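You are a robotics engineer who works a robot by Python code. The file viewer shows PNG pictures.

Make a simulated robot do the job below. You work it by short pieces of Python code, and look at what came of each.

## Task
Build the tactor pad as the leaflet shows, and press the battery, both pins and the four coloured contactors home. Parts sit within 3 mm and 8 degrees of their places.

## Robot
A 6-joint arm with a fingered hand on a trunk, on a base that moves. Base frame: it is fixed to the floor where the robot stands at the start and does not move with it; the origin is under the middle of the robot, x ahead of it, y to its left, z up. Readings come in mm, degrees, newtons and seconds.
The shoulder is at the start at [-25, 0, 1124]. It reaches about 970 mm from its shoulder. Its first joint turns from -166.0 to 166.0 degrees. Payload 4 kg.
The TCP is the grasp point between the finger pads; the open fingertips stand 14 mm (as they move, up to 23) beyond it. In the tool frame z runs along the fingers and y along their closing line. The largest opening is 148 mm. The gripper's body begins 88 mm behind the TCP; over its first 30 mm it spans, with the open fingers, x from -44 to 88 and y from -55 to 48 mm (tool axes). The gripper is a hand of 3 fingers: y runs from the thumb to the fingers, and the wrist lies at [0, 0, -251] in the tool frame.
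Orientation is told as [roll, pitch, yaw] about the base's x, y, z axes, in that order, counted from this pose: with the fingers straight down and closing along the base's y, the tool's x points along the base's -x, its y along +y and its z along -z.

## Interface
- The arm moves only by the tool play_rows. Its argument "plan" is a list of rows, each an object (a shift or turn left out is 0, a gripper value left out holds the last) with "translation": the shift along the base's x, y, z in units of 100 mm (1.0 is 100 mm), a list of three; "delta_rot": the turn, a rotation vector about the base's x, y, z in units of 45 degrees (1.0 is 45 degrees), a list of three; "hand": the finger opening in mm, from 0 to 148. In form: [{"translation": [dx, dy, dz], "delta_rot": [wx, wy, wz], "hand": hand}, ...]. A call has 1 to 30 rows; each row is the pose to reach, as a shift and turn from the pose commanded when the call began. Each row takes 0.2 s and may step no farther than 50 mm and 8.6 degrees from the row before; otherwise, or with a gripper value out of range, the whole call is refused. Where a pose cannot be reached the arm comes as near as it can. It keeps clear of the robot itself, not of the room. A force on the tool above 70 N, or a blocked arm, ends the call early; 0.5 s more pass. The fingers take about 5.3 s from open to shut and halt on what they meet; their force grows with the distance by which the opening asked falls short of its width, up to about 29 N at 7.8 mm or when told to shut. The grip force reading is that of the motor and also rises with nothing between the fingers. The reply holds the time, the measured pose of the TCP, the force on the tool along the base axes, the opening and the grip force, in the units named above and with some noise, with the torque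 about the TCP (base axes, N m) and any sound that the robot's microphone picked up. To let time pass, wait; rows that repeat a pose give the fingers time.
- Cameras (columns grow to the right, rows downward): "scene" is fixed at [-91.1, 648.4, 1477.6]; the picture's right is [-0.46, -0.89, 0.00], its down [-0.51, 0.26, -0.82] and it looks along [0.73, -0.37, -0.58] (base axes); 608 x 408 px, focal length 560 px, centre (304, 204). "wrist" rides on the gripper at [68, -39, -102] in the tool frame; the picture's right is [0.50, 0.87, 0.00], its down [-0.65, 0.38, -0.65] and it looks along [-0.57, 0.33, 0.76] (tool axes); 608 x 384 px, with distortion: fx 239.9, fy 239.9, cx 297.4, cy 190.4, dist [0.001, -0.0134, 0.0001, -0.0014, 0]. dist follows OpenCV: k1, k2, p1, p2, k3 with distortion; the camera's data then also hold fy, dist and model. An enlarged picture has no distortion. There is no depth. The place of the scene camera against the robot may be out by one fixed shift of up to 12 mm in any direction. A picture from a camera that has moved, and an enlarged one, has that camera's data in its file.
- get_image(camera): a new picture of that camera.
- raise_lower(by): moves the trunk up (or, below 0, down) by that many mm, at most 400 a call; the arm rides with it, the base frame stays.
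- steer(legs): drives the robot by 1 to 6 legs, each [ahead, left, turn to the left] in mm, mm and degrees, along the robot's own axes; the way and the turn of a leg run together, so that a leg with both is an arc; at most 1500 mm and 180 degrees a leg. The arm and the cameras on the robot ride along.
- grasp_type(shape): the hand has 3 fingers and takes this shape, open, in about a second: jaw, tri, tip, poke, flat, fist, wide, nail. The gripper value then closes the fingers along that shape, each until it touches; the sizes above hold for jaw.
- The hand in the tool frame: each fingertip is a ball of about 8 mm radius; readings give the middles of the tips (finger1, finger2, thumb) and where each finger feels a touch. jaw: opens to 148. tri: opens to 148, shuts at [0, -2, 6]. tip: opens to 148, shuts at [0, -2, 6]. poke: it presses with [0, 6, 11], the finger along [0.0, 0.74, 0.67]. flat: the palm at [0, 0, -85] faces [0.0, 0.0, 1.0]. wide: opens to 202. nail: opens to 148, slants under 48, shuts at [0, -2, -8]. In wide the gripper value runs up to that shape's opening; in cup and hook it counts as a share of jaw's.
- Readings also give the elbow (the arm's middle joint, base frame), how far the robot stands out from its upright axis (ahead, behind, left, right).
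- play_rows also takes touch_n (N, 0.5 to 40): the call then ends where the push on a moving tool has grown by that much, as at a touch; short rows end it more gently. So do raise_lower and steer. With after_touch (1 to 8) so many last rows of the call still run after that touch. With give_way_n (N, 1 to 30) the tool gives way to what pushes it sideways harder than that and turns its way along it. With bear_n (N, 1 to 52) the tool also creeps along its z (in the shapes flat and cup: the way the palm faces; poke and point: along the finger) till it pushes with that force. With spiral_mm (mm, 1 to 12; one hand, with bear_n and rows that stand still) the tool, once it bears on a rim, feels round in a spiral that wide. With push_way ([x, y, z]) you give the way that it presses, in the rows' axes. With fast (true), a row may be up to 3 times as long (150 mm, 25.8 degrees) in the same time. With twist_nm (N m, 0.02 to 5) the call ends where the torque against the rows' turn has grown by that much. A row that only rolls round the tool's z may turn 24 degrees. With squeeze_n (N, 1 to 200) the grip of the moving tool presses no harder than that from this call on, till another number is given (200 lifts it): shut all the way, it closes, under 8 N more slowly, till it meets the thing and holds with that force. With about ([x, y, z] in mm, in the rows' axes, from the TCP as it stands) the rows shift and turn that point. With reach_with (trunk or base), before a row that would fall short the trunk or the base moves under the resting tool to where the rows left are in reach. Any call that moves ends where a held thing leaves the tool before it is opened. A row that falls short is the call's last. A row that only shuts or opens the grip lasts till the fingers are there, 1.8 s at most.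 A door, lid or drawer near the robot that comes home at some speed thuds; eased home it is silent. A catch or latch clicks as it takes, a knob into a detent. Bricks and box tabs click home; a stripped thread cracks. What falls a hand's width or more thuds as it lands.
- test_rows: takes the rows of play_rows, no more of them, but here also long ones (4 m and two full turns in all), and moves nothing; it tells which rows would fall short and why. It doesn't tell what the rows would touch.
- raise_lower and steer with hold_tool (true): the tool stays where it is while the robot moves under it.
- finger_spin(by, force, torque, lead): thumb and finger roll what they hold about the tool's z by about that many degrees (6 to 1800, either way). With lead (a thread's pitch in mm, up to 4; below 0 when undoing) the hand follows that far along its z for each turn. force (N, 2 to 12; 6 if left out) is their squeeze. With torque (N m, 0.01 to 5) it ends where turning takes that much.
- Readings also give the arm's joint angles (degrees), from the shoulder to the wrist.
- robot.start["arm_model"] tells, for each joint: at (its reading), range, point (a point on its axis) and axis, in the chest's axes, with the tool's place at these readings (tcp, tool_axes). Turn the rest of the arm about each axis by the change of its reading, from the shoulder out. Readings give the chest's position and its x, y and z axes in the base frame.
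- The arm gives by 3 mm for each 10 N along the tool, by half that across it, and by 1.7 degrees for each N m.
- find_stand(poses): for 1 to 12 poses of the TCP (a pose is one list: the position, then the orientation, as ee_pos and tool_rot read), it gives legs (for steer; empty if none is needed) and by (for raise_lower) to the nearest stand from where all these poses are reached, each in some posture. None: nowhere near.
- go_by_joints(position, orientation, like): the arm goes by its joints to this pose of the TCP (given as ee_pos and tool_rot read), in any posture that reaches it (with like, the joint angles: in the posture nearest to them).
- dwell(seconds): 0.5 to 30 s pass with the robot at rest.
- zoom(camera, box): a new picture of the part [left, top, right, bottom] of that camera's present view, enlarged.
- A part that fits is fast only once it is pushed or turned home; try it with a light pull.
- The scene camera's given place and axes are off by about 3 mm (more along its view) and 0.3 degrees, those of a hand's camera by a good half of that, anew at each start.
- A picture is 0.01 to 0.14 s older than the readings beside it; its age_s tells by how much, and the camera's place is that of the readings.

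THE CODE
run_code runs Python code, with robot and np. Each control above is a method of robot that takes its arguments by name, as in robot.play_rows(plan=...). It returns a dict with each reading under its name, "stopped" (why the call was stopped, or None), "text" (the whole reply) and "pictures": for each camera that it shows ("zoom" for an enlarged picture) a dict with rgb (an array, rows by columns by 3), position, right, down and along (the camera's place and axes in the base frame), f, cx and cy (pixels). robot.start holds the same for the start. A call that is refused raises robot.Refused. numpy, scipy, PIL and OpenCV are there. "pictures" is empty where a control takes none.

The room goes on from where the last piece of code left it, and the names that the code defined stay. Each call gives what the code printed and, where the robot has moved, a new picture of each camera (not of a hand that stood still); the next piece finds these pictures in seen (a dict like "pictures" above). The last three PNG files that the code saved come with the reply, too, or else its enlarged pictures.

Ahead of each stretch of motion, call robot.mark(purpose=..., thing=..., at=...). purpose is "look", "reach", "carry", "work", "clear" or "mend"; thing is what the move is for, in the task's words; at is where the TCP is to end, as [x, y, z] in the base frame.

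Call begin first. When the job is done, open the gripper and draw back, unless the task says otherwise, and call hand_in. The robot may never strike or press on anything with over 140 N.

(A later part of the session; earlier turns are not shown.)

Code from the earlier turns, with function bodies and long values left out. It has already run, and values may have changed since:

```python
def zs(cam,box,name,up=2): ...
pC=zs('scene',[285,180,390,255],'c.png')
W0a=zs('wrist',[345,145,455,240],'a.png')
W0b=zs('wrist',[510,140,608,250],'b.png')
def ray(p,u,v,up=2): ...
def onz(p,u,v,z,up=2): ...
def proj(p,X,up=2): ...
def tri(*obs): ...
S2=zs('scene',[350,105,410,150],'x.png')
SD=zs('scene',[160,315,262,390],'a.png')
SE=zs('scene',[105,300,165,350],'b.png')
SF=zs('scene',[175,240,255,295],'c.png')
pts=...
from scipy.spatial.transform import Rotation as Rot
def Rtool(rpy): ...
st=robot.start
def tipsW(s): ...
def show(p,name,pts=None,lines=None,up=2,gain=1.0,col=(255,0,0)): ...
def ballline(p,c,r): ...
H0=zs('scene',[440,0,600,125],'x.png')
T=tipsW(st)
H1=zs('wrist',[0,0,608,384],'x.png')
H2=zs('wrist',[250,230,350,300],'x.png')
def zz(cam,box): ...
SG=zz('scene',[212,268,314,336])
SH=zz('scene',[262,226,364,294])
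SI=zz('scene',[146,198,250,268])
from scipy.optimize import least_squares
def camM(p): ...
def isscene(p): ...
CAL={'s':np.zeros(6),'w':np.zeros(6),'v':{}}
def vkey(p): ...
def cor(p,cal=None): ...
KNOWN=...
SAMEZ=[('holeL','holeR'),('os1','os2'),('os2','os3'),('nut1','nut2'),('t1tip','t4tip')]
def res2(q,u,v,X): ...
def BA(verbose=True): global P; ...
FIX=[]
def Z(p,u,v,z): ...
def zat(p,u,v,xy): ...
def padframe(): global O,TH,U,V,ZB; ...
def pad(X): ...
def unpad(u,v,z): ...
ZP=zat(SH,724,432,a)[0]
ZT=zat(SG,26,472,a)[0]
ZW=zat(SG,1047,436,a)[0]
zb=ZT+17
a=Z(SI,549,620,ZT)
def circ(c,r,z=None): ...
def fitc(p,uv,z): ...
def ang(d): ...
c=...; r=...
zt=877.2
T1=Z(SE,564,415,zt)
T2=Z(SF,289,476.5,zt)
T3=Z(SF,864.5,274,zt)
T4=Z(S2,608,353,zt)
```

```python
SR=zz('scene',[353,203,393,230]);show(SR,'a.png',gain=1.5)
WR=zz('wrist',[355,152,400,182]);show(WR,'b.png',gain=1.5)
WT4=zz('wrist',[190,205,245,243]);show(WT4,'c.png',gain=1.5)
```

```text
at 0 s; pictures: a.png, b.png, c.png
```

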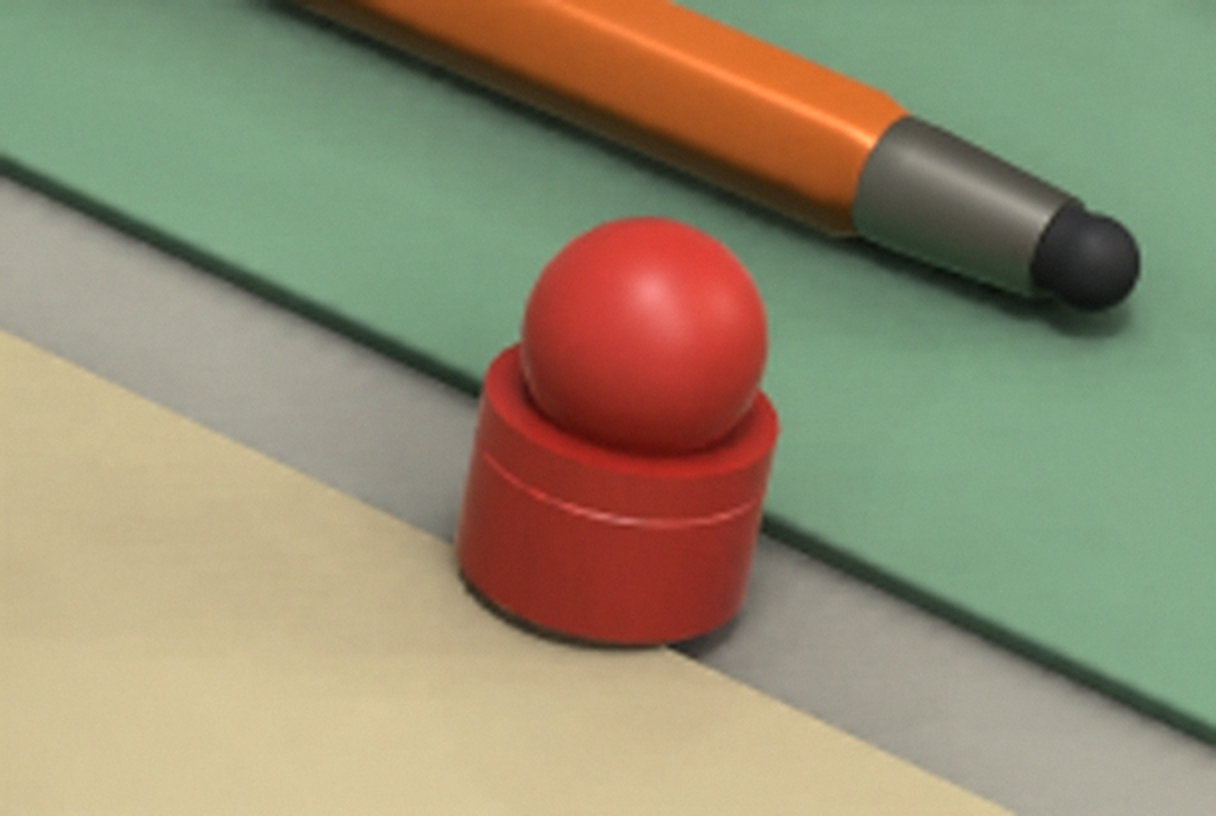

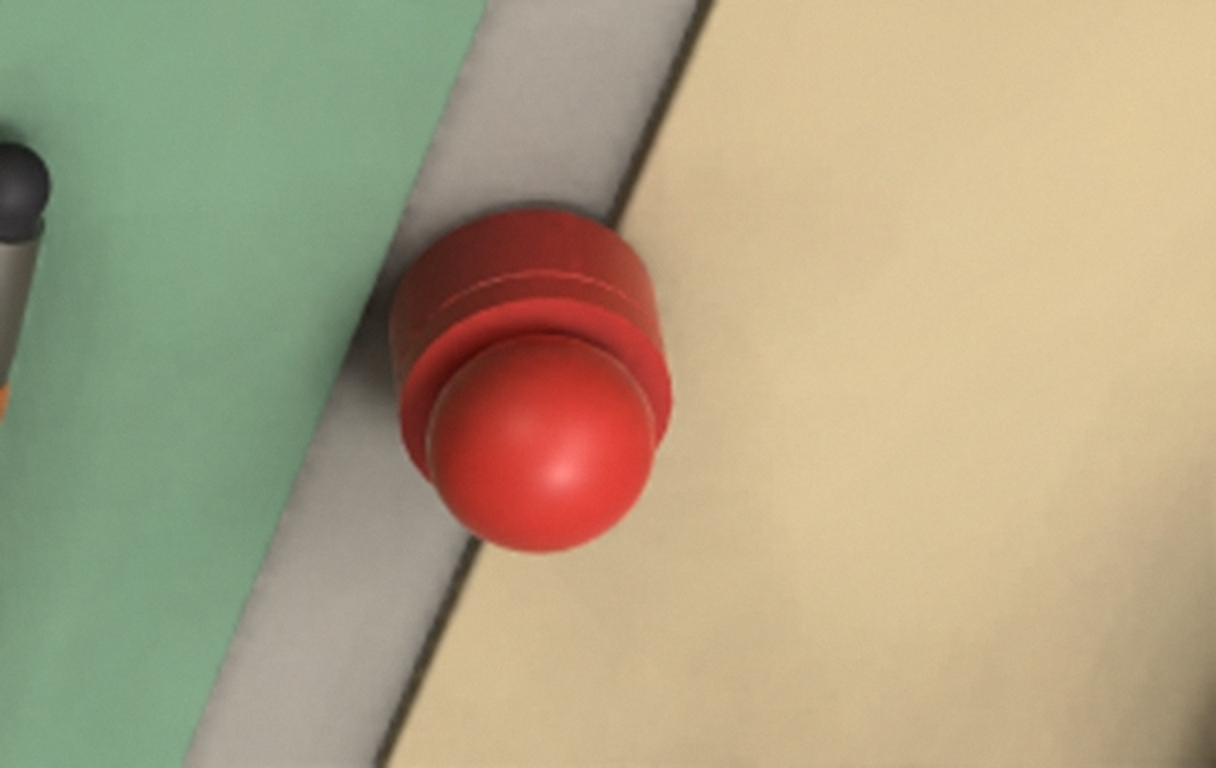

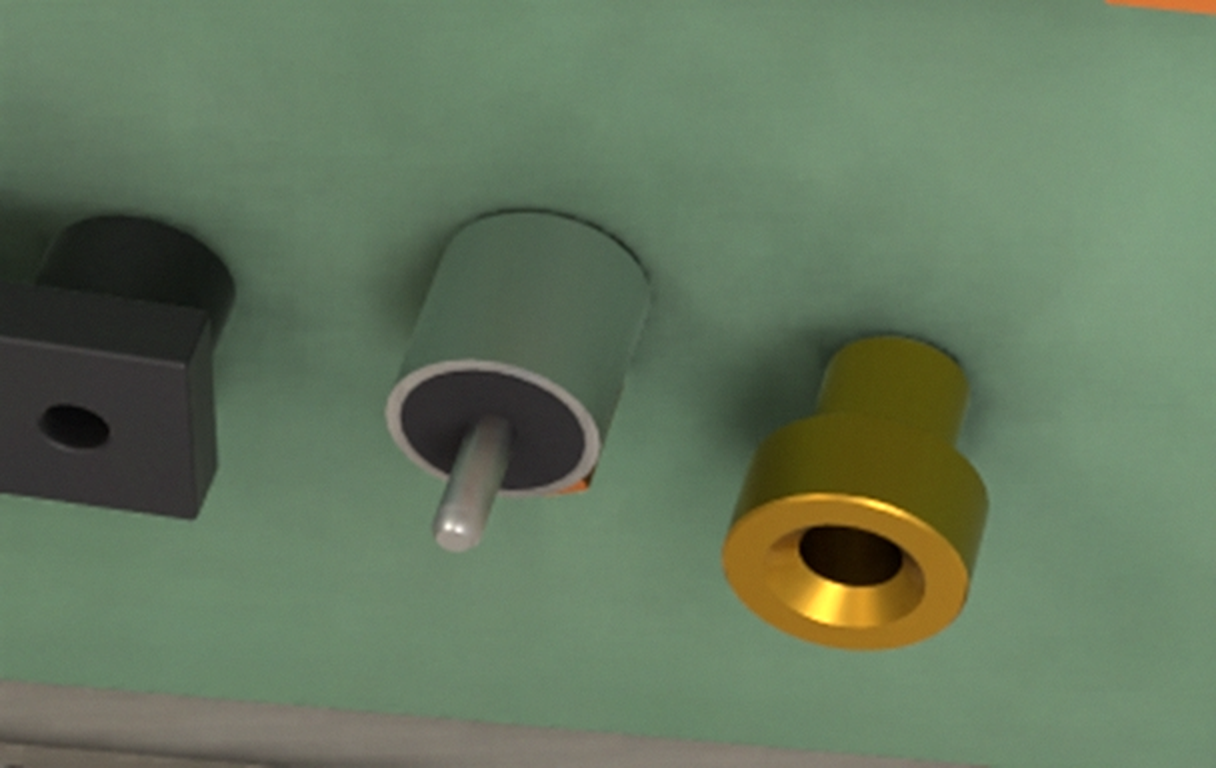

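```python
def tr(*obs):
    X,r=tri(*[(cor(p),u,v) for p,u,v in obs]);return X
pts['t4top']=[(S2,608,353),(WT4,493,426)]
pts['t4tip']=[(S2,617,249),(WT4,455,541)]
pts['gold']=[(S2,370,386),(WT4,846,571)]
pts['barhole']=[(S2,756,224),(WT4,75,427)]
pts['rball']=[(SR,644,336),(WR,541,443)]
BA(False);padframe()
for n in ('t4top','t4tip','gold','barhole'): print(n,P[n],ang(P[n]-P['t4top']),np.linalg.norm((P[n]-P['t4top'])[:2]))
for X in (tr((S2,778,286),(WT4,186,364)),tr((S2,624,223),(WT4,196,519))): print('barcorner',X,ang(X-P['t4top']),np.linalg.norm((X-P['t4top'])[:2]))
print('gold r',fitc(WT4,[(724,555),(840,493),(968,585),(865,650)],P['gold'][2]))
S0=st['pictures']['scene']
print('table edge',[Z(S0,2*u,2*v,854) for u,v in [(524,141),(228,404)]])
print('leaflet foot',[Z(S0,2*u,2*v,856) for u,v in [(93,269),(268,170),(276,161),(384,100)]])
print('leg',Z(S0,2*432,2*372,0))
poses=[[560,230,875,0,0,-60],[462,354,885,0,0,-150],[503,604,880,0,0,48],[570,492,880,0,0,-32],[572,426,880,0,0,88],[860,-52,880,0,0,-40],[860,-52,950,0,0,-40],[682,443,875,0,0,-66],[506,372,890,0,0,-8],[413,542,885,0,0,0],[703,228,870,0,0,0]]
print(robot.find_stand(poses=poses))
print(robot.find_stand(poses=poses[:5]+poses[7:]))
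```

```text
cost 6.498764371269472 scene [ 4.67  5.31  2.68  0.07  0.3  -0.01] wrist [-1.03 -1.96  1.62  0.14 -0.09 -0.08] sd [3.44 1.85 5.48 0.11 0.17 0.14 0.8  0.83 0.98 0.16 0.13 0.12]
pad [506.26 372.03 884.03] 22.12441835495763 174.37196855286712
t4top [861.02 -53.16 875.8 ] 0.0 0.0
t4tip [860.9  -52.88 890.88] 112.8 0.2980966029786807
gold [857.6  -14.49 881.65] 95.1 38.82229969900201
barhole [882.98 -90.98 875.92] -59.9 43.73279259155246
barcorner [867.22 -83.54 875.78] -78.5 31.013055211713624
barcorner [891.62 -76.09 875.69] -36.8 38.24265240435529
gold r (array([857.6 , -14.41, 881.65]), 12.86)
table edge [array([ 676.76, -325.92,  854.  ]), array([336.92, 527.07, 854.  ])]
leaflet foot [array([676.18, 631.05, 856.  ]), array([826.31, 248.36, 856.  ]), array([851.94, 217.88, 856.  ]), array([1004.01, -163.28,  856.  ])]
leg [ 743.33 -258.61    0.  ]
{'stopped': None, 'text': 'legs: [[300.0, 75.0, 0.0]]\nby: 0.0', 'legs': [[300.0, 75.0, 0.0]], 'by': 0.0, 'pictures': {}}
{'stopped': None, 'text': 'legs: [[225.0, 150.0, 0.0]]\nby: 0.0', 'legs': [[225.0, 150.0, 0.0]], 'by': 0.0, 'pictures': {}}
at 0 s; pictures: scene, wrist
```

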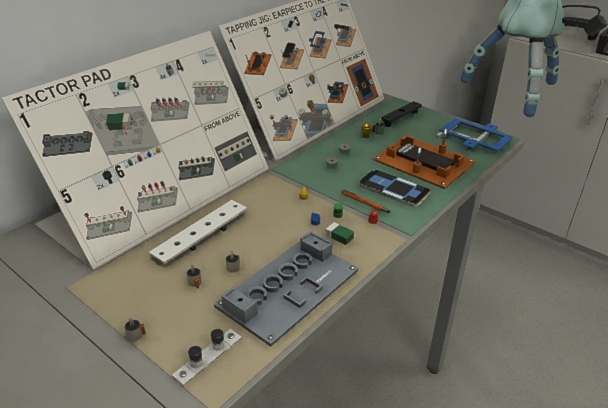

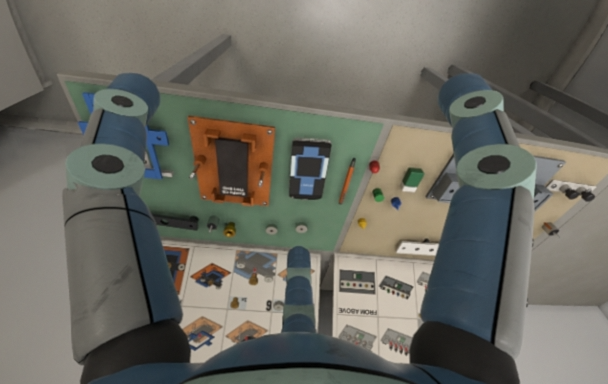

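```python
p0=np.array(st['ee_pos'])
for tgt,yaw in [((600,-110,880),-30),((631,-113,880),-30),((631,-113,960),-30),((660,-113,880),-30),((273,544,880),48),((452,383,875),-66),((232,294,885),-150)]:
    r=robot.test_rows(plan=[{'translation':list((np.array(tgt)-p0)/100),'delta_rot':[0,0,yaw/45]}])
    print(tgt,yaw,r['text'])
WF=zz('wrist',[150,0,608,150]);show(WF,'a.png')
WF2=zz('scene',[330,130,608,408]);show(WF2,'b.png',gain=1.5)
```

```text
(600, -110, 880) -30 every row is in reach
fingertips at the last pose, as now bent (base frame): [[559.0, -38.0, 875.0], [682.0, -109.0, 875.0], [559.0, -180.0, 875.0]]
(631, -113, 880) -30 every row is in reach
fingertips at the last pose, as now bent (base frame): [[590.0, -41.0, 875.0], [713.0, -112.0, 875.0], [590.0, -183.0, 875.0]]
(631, -113, 960) -30 every row is in reach
fingertips at the last pose, as now bent (base frame): [[590.0, -41.0, 955.0], [713.0, -112.0, 955.0], [590.0, -183.0, 955.0]]
(660, -113, 880) -30 every row is in reach
fingertips at the last pose, as now bent (base frame): [[619.0, -41.0, 875.0], [742.0, -112.0, 875.0], [619.0, -183.0, 875.0]]
(273, 544, 880) 48 every row is in reach
fingertips at the last pose, as now bent (base frame): [[195.0, 520.0, 875.0], [290.0, 625.0, 875.0], [334.0, 490.0, 875.0]]
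(452, 383, 875) -66 every row is in reach
fingertips at the last pose, as now bent (base frame): [[461.0, 465.0, 870.0], [518.0, 336.0, 870.0], [377.0, 351.0, 870.0]]
(232, 294, 885) -150 every row is in reach
fingertips at the last pose, as now bent (base frame): [[314.0, 295.0, 880.0], [191.0, 224.0, 880.0], [191.0, 366.0, 880.0]]
at 0 s; pictures: scene, wrist, a.png, b.png
```

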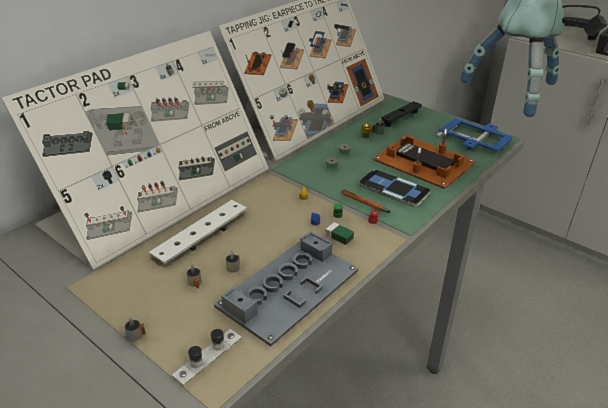

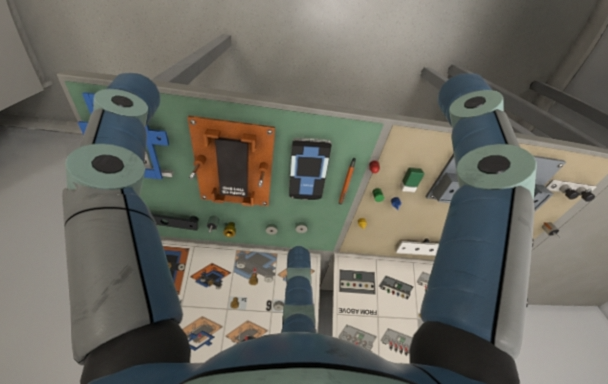

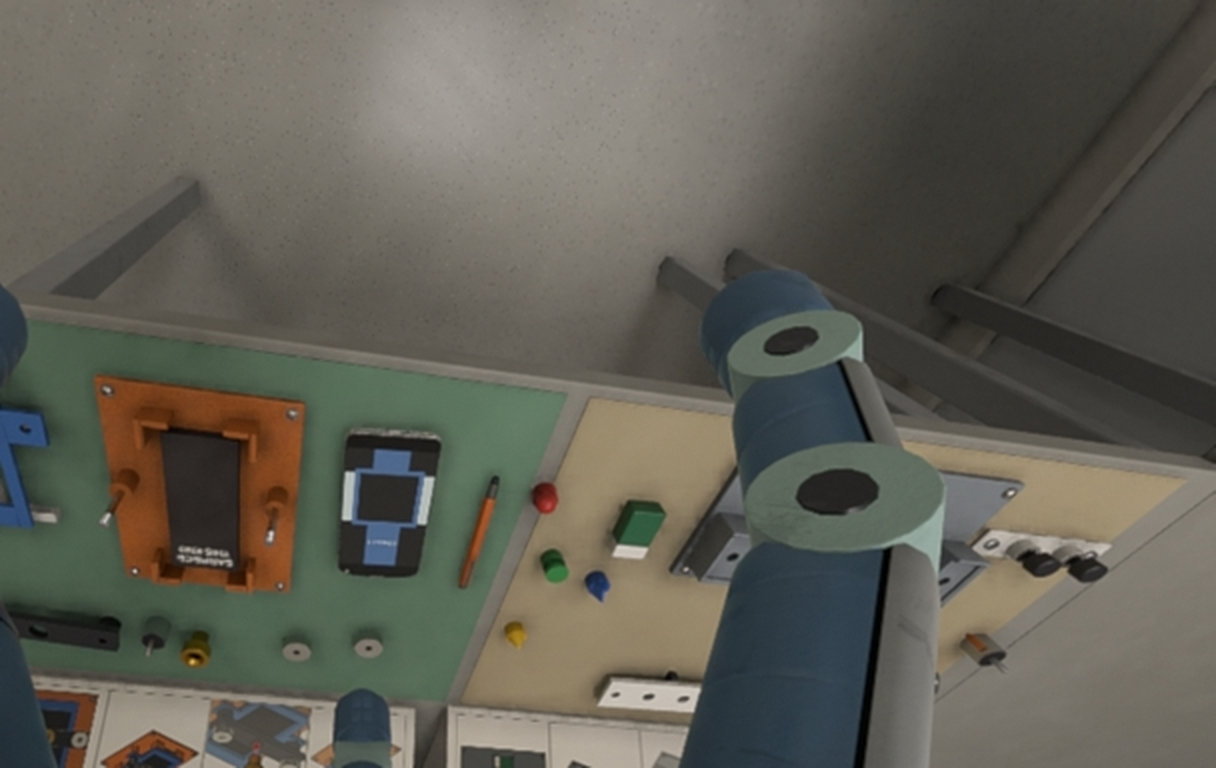

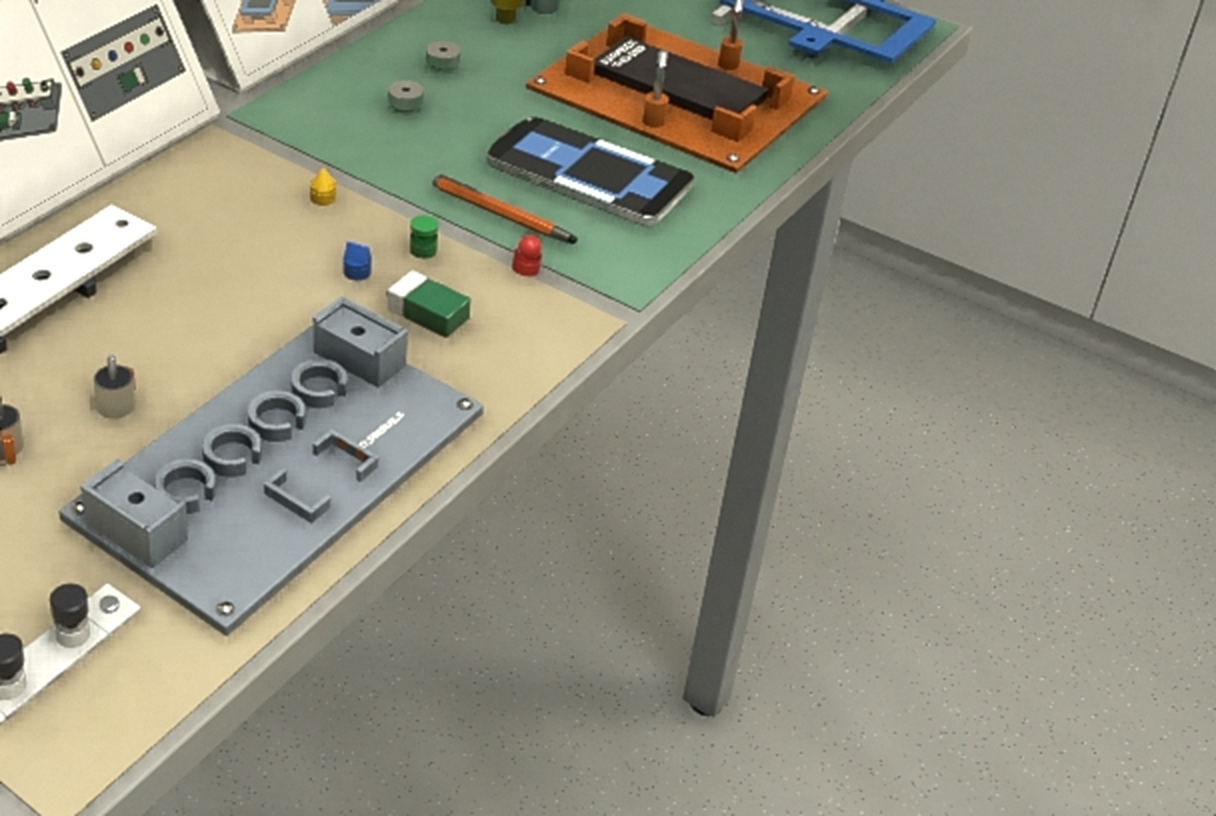

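```python
LOG=[]
def rep(r,full=False):
    global cur
    cur=r;LOG.append({k:v for k,v in r.items() if k!='pictures'})
    if full: print(r['text']);return
    skip=('joint angles','elbow','trunk','robot x','stands out','chest','shape')
    print(' | '.join(l for l in r['text'].split('\n') if not l.startswith(skip)))
robot.mark(purpose='reach',thing='battery',at=[557,227,875])
r=robot.steer(legs=[[240,20,22]]);rep(r,True)
```

```text
time: 2.1
ee_pos: [710.4, 194.3, 1110.6]
tool_rot: [0.1, 0.0, 20.9]
force: [0.4, 0.5, 0.0]
ft_torque: [0.01, 0.0, -0.01]
grip_width: 148.1
finger_force: 0.0
shape: jaw
fingertips: [[71.4, 40.6, 5.9], [-71.2, 40.5, 6.1], [-0.5, -81.4, 6.3]]
joint angles: [5.8, 17.0, 0.0, 86.2, 0.8, 69.1, -96.1]
elbow: [385.5, 106.0, 1447.2]
trunk travel left (down, up): [-274.0, 43.0]
robot x, y, heading: [226.8, 61.2, 20.9]
stands out: [583.0, 278.0, 332.0, 260.0]
chest position: [174.2, 42.8, 1128.7]
chest axes: [[0.9252, 0.3551, -0.1337], [-0.3583, 0.9336, 0.0001], [0.1248, 0.0479, 0.991]]
at 2 s; pictures: scene, wrist
```

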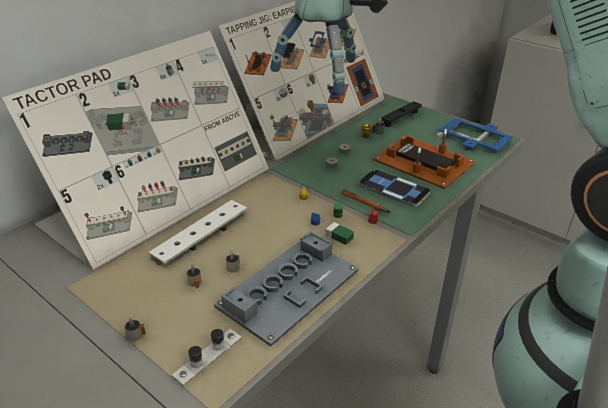

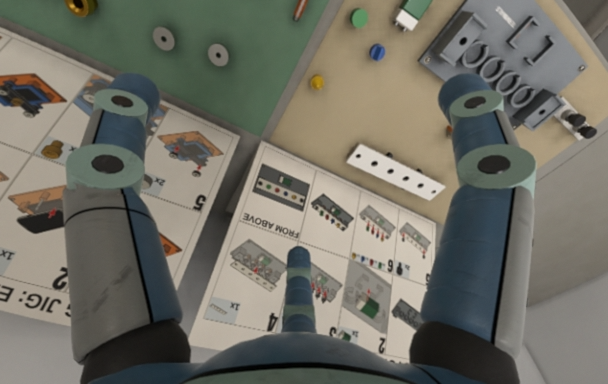

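```python
W1a=zz('wrist',[410,0,600,135]);show(W1a,'a.png',gain=1.3)
W1b=zz('wrist',[295,0,440,95]);show(W1b,'b.png',gain=1.3)
W1c=zz('wrist',[340,135,450,205]);show(W1c,'c.png')
W1d=zz('wrist',[55,0,240,80])
W1e=zz('wrist',[235,155,325,225])
H3=zz('scene',[255,0,395,110]);s1=cur
for n in P:
    for nm,p in (('a',W1a),('b',W1b),('d',W1d)):
        q=proj(cor(p),P[n])[0]
        if 0<q[0]<1216 and 0<q[1]<768: print(n,nm,q)
```

```text
ytip b [212.42 681.55]
gtop b [551.66 134.94]
holeR a [336.57 286.18]
holeL a [740.03 637.57]
screwFL a [979.65 399.94]
nut1 d [726.81 379.56]
nut2 d [1077.01  486.49]
hs1 a [835.63 609.39]
gold d [133.8 120.9]
at 2 s; pictures: a.png, b.png, c.png
```

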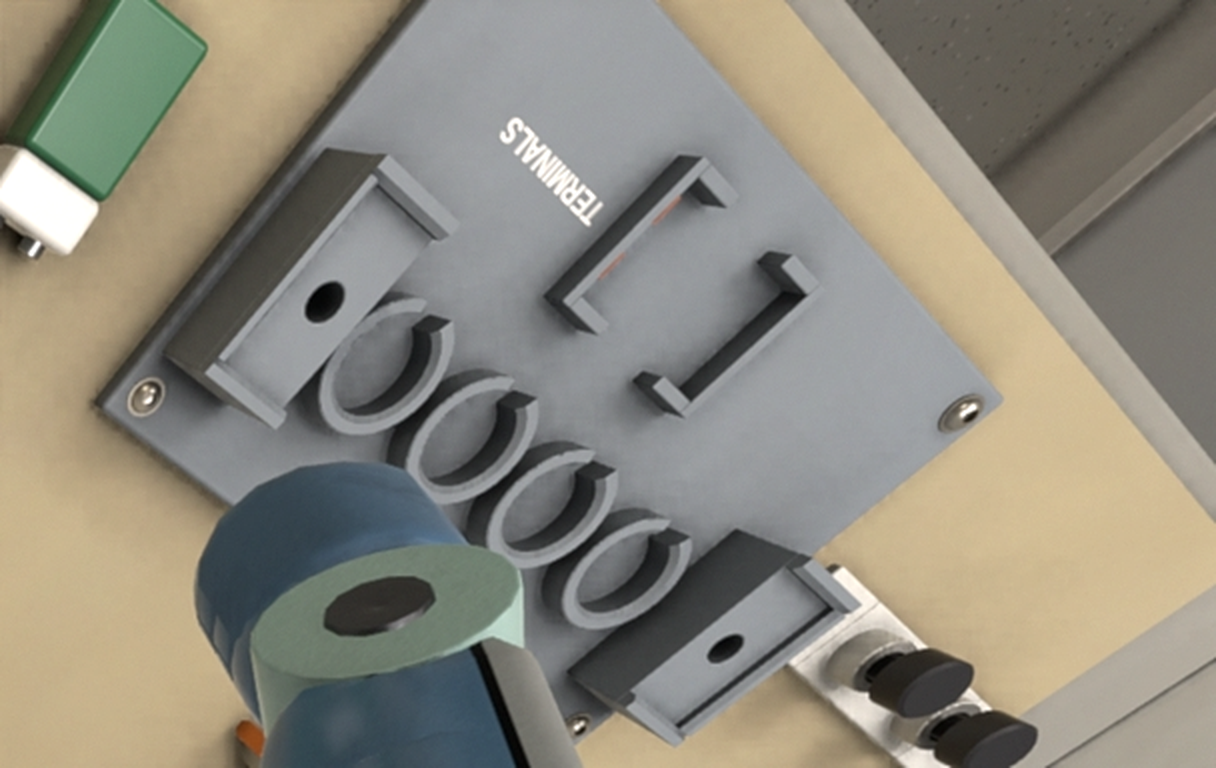

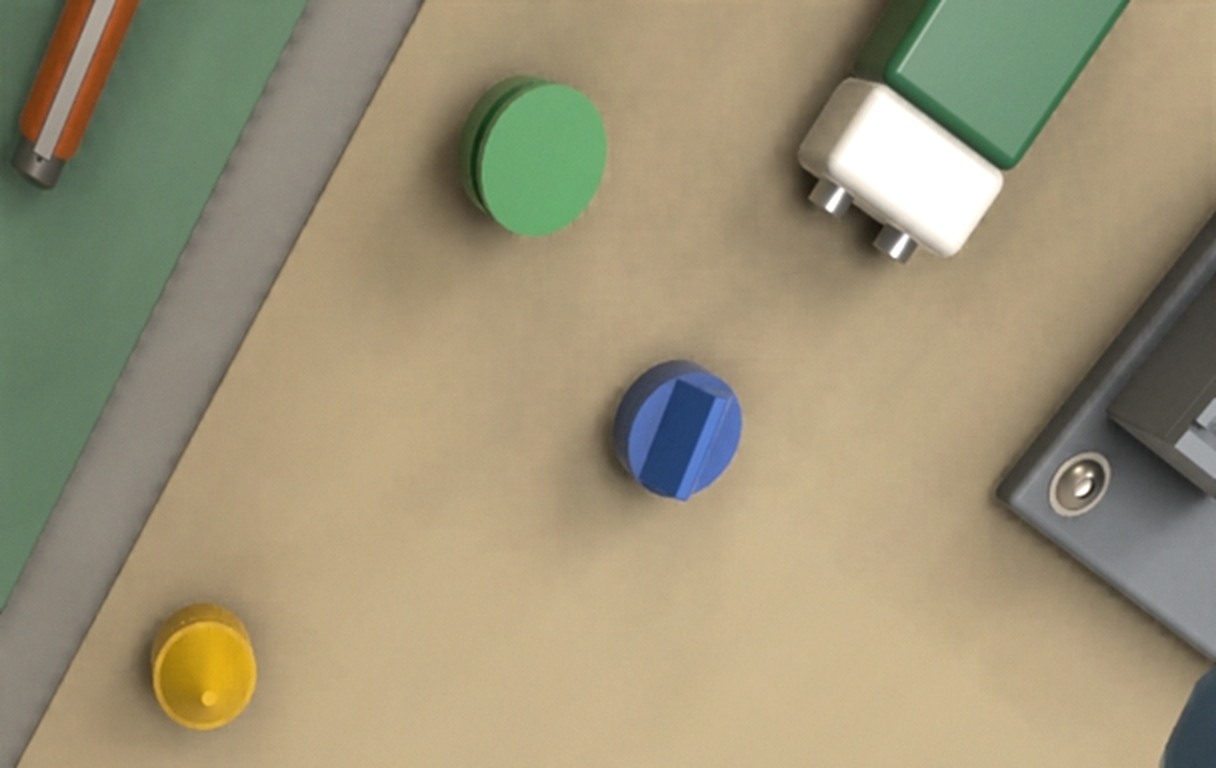

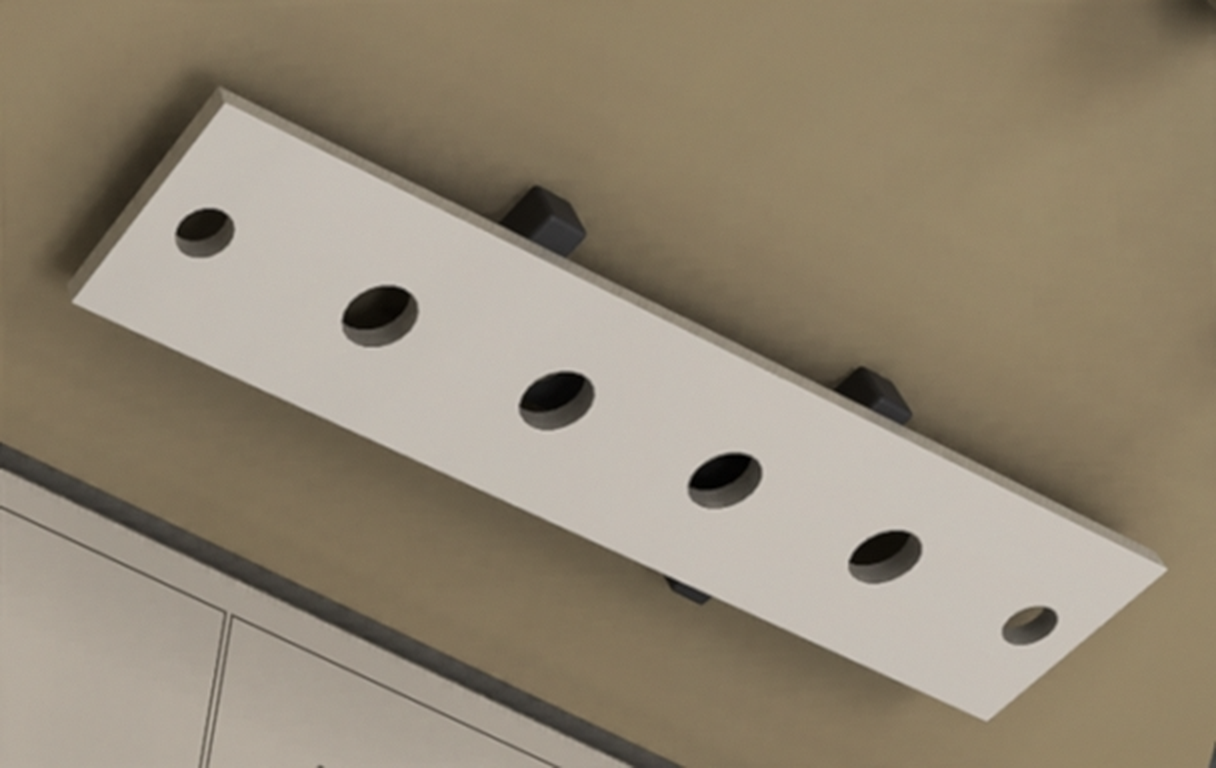

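```python
show(W1d,'a.png');show(W1e,'b.png',gain=1.3);Tb=tipsW(s1);show(cor(H3),'c.png',Tb,[ballline(H3,c,8) for c in Tb],gain=1.4);print(proj(cor(H3),Tb))
```

```text
[[698.62 661.08]
 [226.48 496.6 ]
 [782.5  432.01]]
at 2 s; pictures: a.png, b.png, c.png
```

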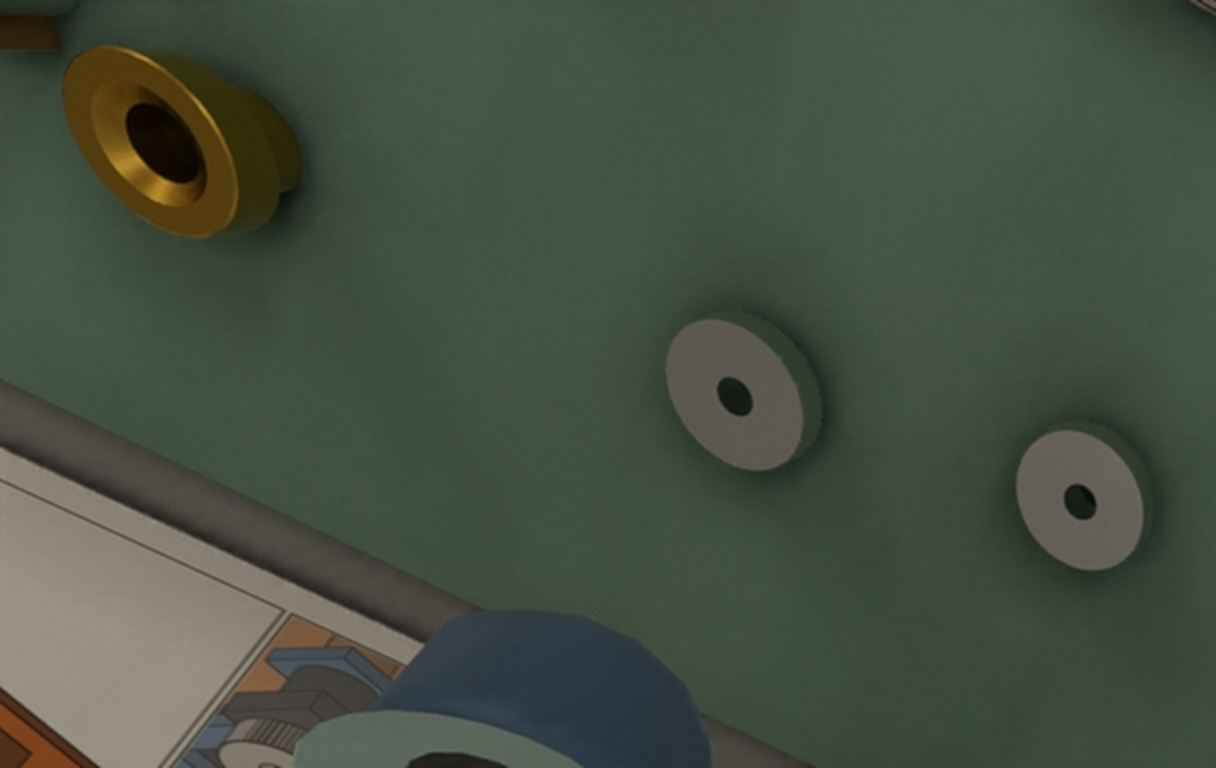

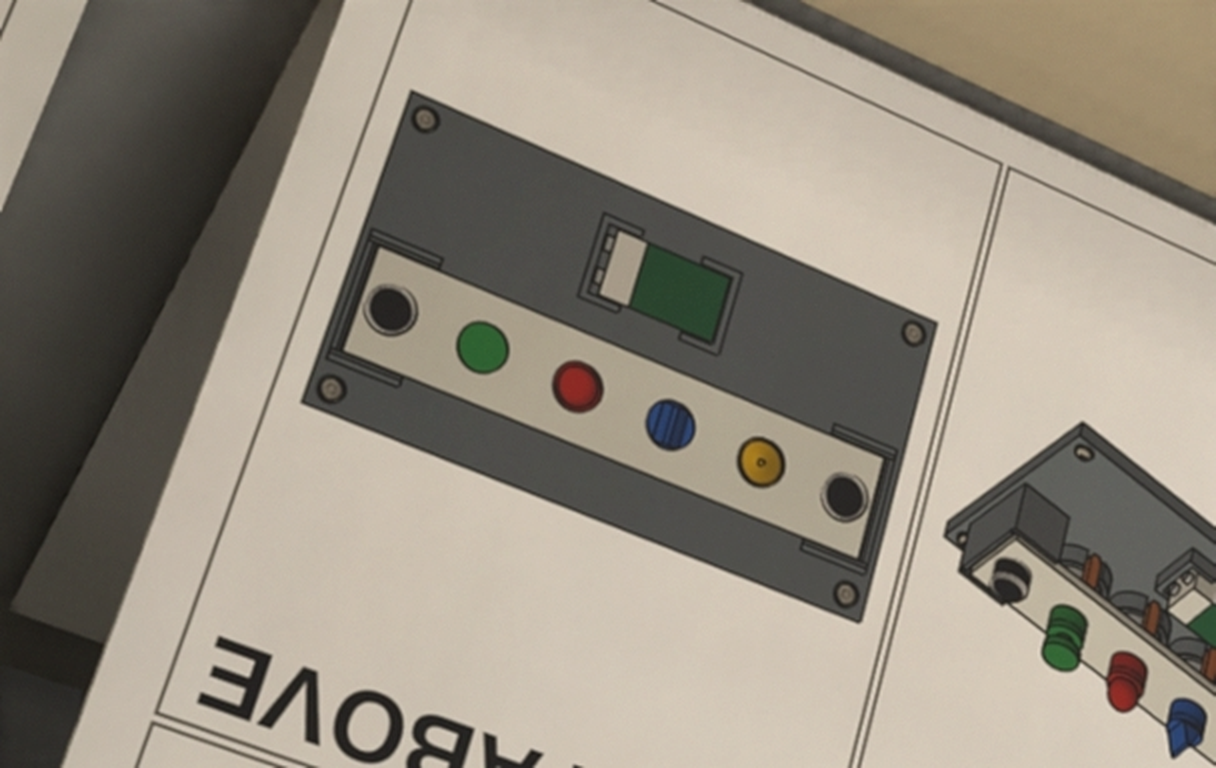

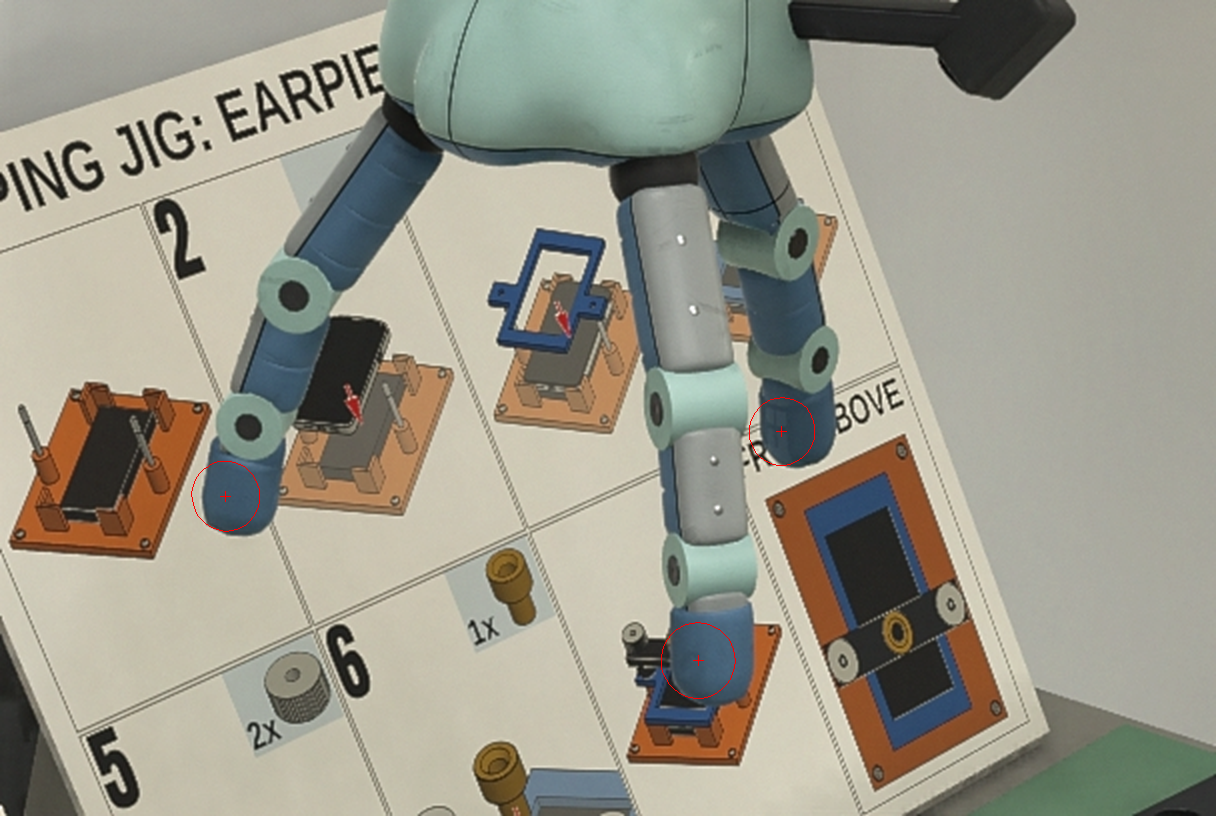

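```python
def add(n,*obs): pts.setdefault(n,[]).extend(obs)
add('ytip',(W1b,208.5,698));add('gtop',(W1b,543,159.5));add('holeR',(W1a,324.5,302));add('holeL',(W1a,726,649))
add('nut1',(W1d,735,396.5));add('nut2',(W1d,1080,502));add('gold',(W1d,148,140))
del pts['screwFL']
for i,(a,b) in enumerate(zip([(184.5,647),(366,530),(549.5,412),(724,299.5),(891.5,192),(1042,95)],[(1030,625.5),(885,556.5),(725,480),(557,400.5),(380,316),(205,233)])):
    add('sh%d'%i,(SI,*a),(W1c,*b))
add('pinA',(SD,674,195),(W0b,698,394),(W1a,935,688));add('pinB',(SD,432,385),(W0b,826,409))
add('lipL',(SG,389,517),(W1a,860,609));add('lipR',(SH,843,202),(W1a,387,155))
SAMEZ+=[('sh0','sh5'),('pinA','pinB'),('lipL','lipR')]
KNOWN+=[(H3,239,500,Tb[1],1.0),(H3,712,666,Tb[0],1.0),(H3,798,432,Tb[2],1.0)]
K0=vkey(W0a)
CAL['o']=np.zeros(3)
def odo(o):
    R=Rot.from_euler('z',o[2],degrees=True).as_matrix();return R,np.array([o[0],o[1],0])
def cor(p,cal=None):
    cal=cal or CAL
    if p.get('cor'): return p
    sc=p['rgb'].shape[0]==408
    c=cal['s'] if sc else cal['w']+cal['v'].get(vkey(p),0)
    if 'M' not in p: p['M']=camM(p)
    M=p['M'];pos=p['position']+M@c[:3];M=M@Rot.from_rotvec(np.radians(c[3:])).as_matrix()
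    if not sc and vkey(p)==K0:
        R,t=odo(cal['o']);pos=R@pos+t;M=R@M
    q=dict(p);q.update(position=pos,right=M[:,0],down=M[:,1],along=M[:,2],cor=True,M=M);return q
VS=np.array([.2,.2,.2,.05,.05,.05])
def BA(verbose=True,only=None):
    global P
    names=list(pts)
    keys=sorted({vkey(p) for o in pts.values() for p,_,_ in o if p['rgb'].shape[0]!=408}|{vkey(k[0]) for k in KNOWN if k[0]['rgb'].shape[0]!=408})
    X0=np.array([tr(*pts[n]) for n in names])
    obs=[(p,u,v) for n in names for p,u,v in pts[n]]+[k[:3] for k in KNOWN]
    pi=np.array([i for i,n in enumerate(names) for _ in pts[n]])
    cams={}
    for p,_,_ in obs: cams.setdefault(vkey(p),p)
    ck=list(cams);ci=np.array([ck.index(vkey(p)) for p,_,_ in obs])
    D=np.array([[(u/2-p['cx'])/p['f'],(v/2-p['cy'])/p['f'],1] for p,u,v in obs]);D/=np.linalg.norm(D,axis=1)[:,None]
    KX=np.array([k[3] for k in KNOWN]);k0=np.array([k[0] is H0 or k[0] is H1 or k[0] is H2 for k in KNOWN])
    sig=np.array([0.08+np.linalg.norm(X0[i]-p['position'])/p['f']*0.5 for i,(p,_,_) in zip(pi,obs)]+[k[4] for k in KNOWN])
    n0=15+6*len(keys)
    def un(x): return {'s':x[:6],'w':x[6:12],'o':x[12:15],'v':{k:x[15+6*i:21+6*i] for i,k in enumerate(keys)}},x[n0:].reshape(-1,3)
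    def E(x):
        cal,Q=un(x);cs=[cor(cams[k],cal) for k in ck]
        Ms=np.array([c['M'] for c in cs])[ci];ps=np.array([c['position'] for c in cs])[ci]
        R,t=odo(cal['o']);KK=np.where(k0[:,None],KX@R.T+t,KX)
        e=np.r_[Q[pi],KK]-ps;d=np.einsum('nij,nj->ni',Ms,D);return e-d*(e*d).sum(1)[:,None]
    def f(x):
        cal,Q=un(x);ix=names.index
        r=[cal['s']/[7,7,8,.3,.3,.3],cal['w']/[1.5,1.5,2,.2,.2,.2],cal['o']/[4,4,.4]]+[v/VS for v in cal['v'].values()]
        r+=[(E(x)/sig[:,None]).ravel(),[(Q[ix(a),2]-Q[ix(b),2])/0.25 for a,b in SAMEZ],[(Q[ix(n),ax]-val)/s for n,ax,val,s in FIX]]
        return np.concatenate(r)
    s=least_squares(f,np.r_[CAL['s'],CAL['w'],CAL['o'],np.zeros(6*len(keys)),X0.ravel()],loss='soft_l1',f_scale=2,x_scale='jac',max_nfev=25)
    cal,Q=un(s.x);CAL.update(cal);P=dict(zip(names,Q))
    sd=np.sqrt(np.diag(np.linalg.inv(s.jac.T@s.jac)));e=np.linalg.norm(E(s.x),axis=1)
    print('cost',round(s.cost,1),'scene',cal['s'],'wrist',cal['w'],'odo',cal['o'],'\nsd',sd[:15],'known',e[len(pi):])
    if verbose:
        for i,n in enumerate(names):
            if only is None or n in only: print(n,P[n],'sd',sd[n0+3*i:][:3],e[pi==i])
    padframe()
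BA()
```

```text
cost 15.5 scene [ 0.68  3.78  4.49  0.02  0.38 -0.09] wrist [-1.17 -1.    1.36  0.3  -0.05 -0.13] odo [ 2.81  2.62 -0.04] 
sd [2.56 1.65 4.47 0.09 0.14 0.11 0.79 0.61 0.76 0.09 0.11 0.12 1.27 1.63 0.1 ] known [0.66 0.32 0.9  0.85 0.48 0.24 0.8  0.77 0.65]
Traceback (most recent call last):
  File "code19", line 60, in <module>
    BA()
    ~~^^
  File "code19", line 58, in BA
    if only is None or n in only: print(n,P[n],'sd',sd[n0+3*i:][:3],e[pi==i])
                                                                    ~^^^^^^^
IndexError: boolean index did not match indexed array along axis 0; size of axis is 71 but size of corresponding boolean axis is 62
at 2 s; pictures: none, as the robot has not moved
```

```python
_BA=BA
def BA(only=None):
    _BA(False)
    for n in P:
        if only is None or n in only: print(n,P[n],np.array([np.linalg.norm(res2(cor(p),u,v,P[n])) for p,u,v in pts[n]]))
BA()
def box(c,a,L,W,z0,z1):
    e=np.array([np.cos(np.radians(a)),np.sin(np.radians(a)),0]);n=np.array([-e[1],e[0],0]);c=np.array([c[0],c[1],0])
    q=[c+e*L/2*i+n*W/2*j for i,j in[(1,1),(1,-1),(-1,-1),(-1,1),(1,1)]]
    return [np.array(q)+[0,0,z0],np.array(q)+[0,0,z1]]+[np.array([x+[0,0,z0],x+[0,0,z1]]) for x in q[:4]]
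ZP=ZB-21.4;ZT=ZB-28.5
b1=tr((pC,703,631),(W1a,203,48),(W0a,803,233));b2=tr((pC,546,556),(W1b,1012,160),(W0a,747,337));b3=tr((pC,630,491),(W1b,897,72),(W0a,645,331));b4=tr((pC,786,563),(W0a,703,224))
print(b1,b2,b3,b4,ang(b2-b1),ang(b3-b4),np.linalg.norm(b2-b3),np.linalg.norm(b1-b4),ZT)
ab=(ang(b2-b1)+ang(b3-b4))/2;eb=np.array([np.cos(np.radians(ab)),np.sin(np.radians(ab)),0])
cb=(b1+b4)/2+eb*(22-1)
B=box(cb,ab,44,25,ZT,ZT+16.5)
show(cor(pC),'a.png',None,B,gain=1.4);show(cor(W1b),'b.png',None,B)
```

```text
cost 15.5 scene [ 0.68  3.78  4.49  0.02  0.38 -0.09] wrist [-1.17 -1.    1.36  0.3  -0.05 -0.13] odo [ 2.81  2.62 -0.04] 
sd [2.56 1.65 4.47 0.09 0.14 0.11 0.79 0.61 0.76 0.09 0.11 0.12 1.27 1.63 0.1 ] known [0.66 0.31 0.9  0.85 0.48 0.24 0.8  0.77 0.65]
pad [508.68 373.74 883.85] 22.115622776746967 174.31536550038845
ytip [706.27 229.45 877.7 ] [0.07 0.08 0.06]
gtop [625.22 199.89 875.23] [0.09 0.09 0.14]
rball [580.5  150.28 869.53] [0.02 0.03]
holeR [541.49 293.   883.83] [0.04 0.05 0.14]
pentip [587.8  112.19 858.13] [0.08 0.11]
holeL [475.86 454.49 883.88] [0.05 0.26 0.1 ]
os1 [ 658.46 -148.16  860.51] [0.05 0.03]
os2 [613.92 -37.99 860.51] [0.06 0.03]
os3 [760.68  21.62 860.5 ] [0.39 0.29]
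nut1 [821.74  68.28 867.69] [0.26 0.14 0.18]
nut2 [783.84 122.33 867.67] [0.02 0.12 0.07]
t4tip [862.94 -50.94 890.66] [0.21 0.18]
t1tip [505.7  606.2  890.64] [0.05 0.65]
hs1 [439.02 485.43 860.11] [0.05 0.3 ]
t4top [862.99 -51.23 875.62] [0.05 0.04]
gold [859.51 -12.58 881.44] [0.17 0.11 0.13]
barhole [884.9  -89.01 875.77] [0.08 0.07]
sh0 [649.21 524.64 868.73] [0.02 0.02]
sh1 [662.99 493.88 868.71] [0.02 0.02]
sh2 [677.48 461.33 868.71] [0.02 0.03]
sh3 [692.02 428.88 868.72] [0. 0.]
sh4 [706.55 396.28 868.68] [0.01 0.01]
sh5 [720.26 365.66 868.7 ] [0.03 0.02]
pinA [430.21 507.05 884.75] [0.06 0.48 1.02]
pinB [415.06 543.92 884.8 ] [0.05 0.5 ]
lipL [448.14 458.9  887.6 ] [0.14 1.16]
lipR [524.58 270.29 887.54] [0.04 0.1 ]
[543.83 231.81 869.83] [570.94 244.41 870.14] [580.55 223.43 869.96] [552.7  211.08 870.05] 24.9 23.9 23.07179661021729 22.549736566487795 855.3507827722751
at 2 s; pictures: a.png, b.png
```

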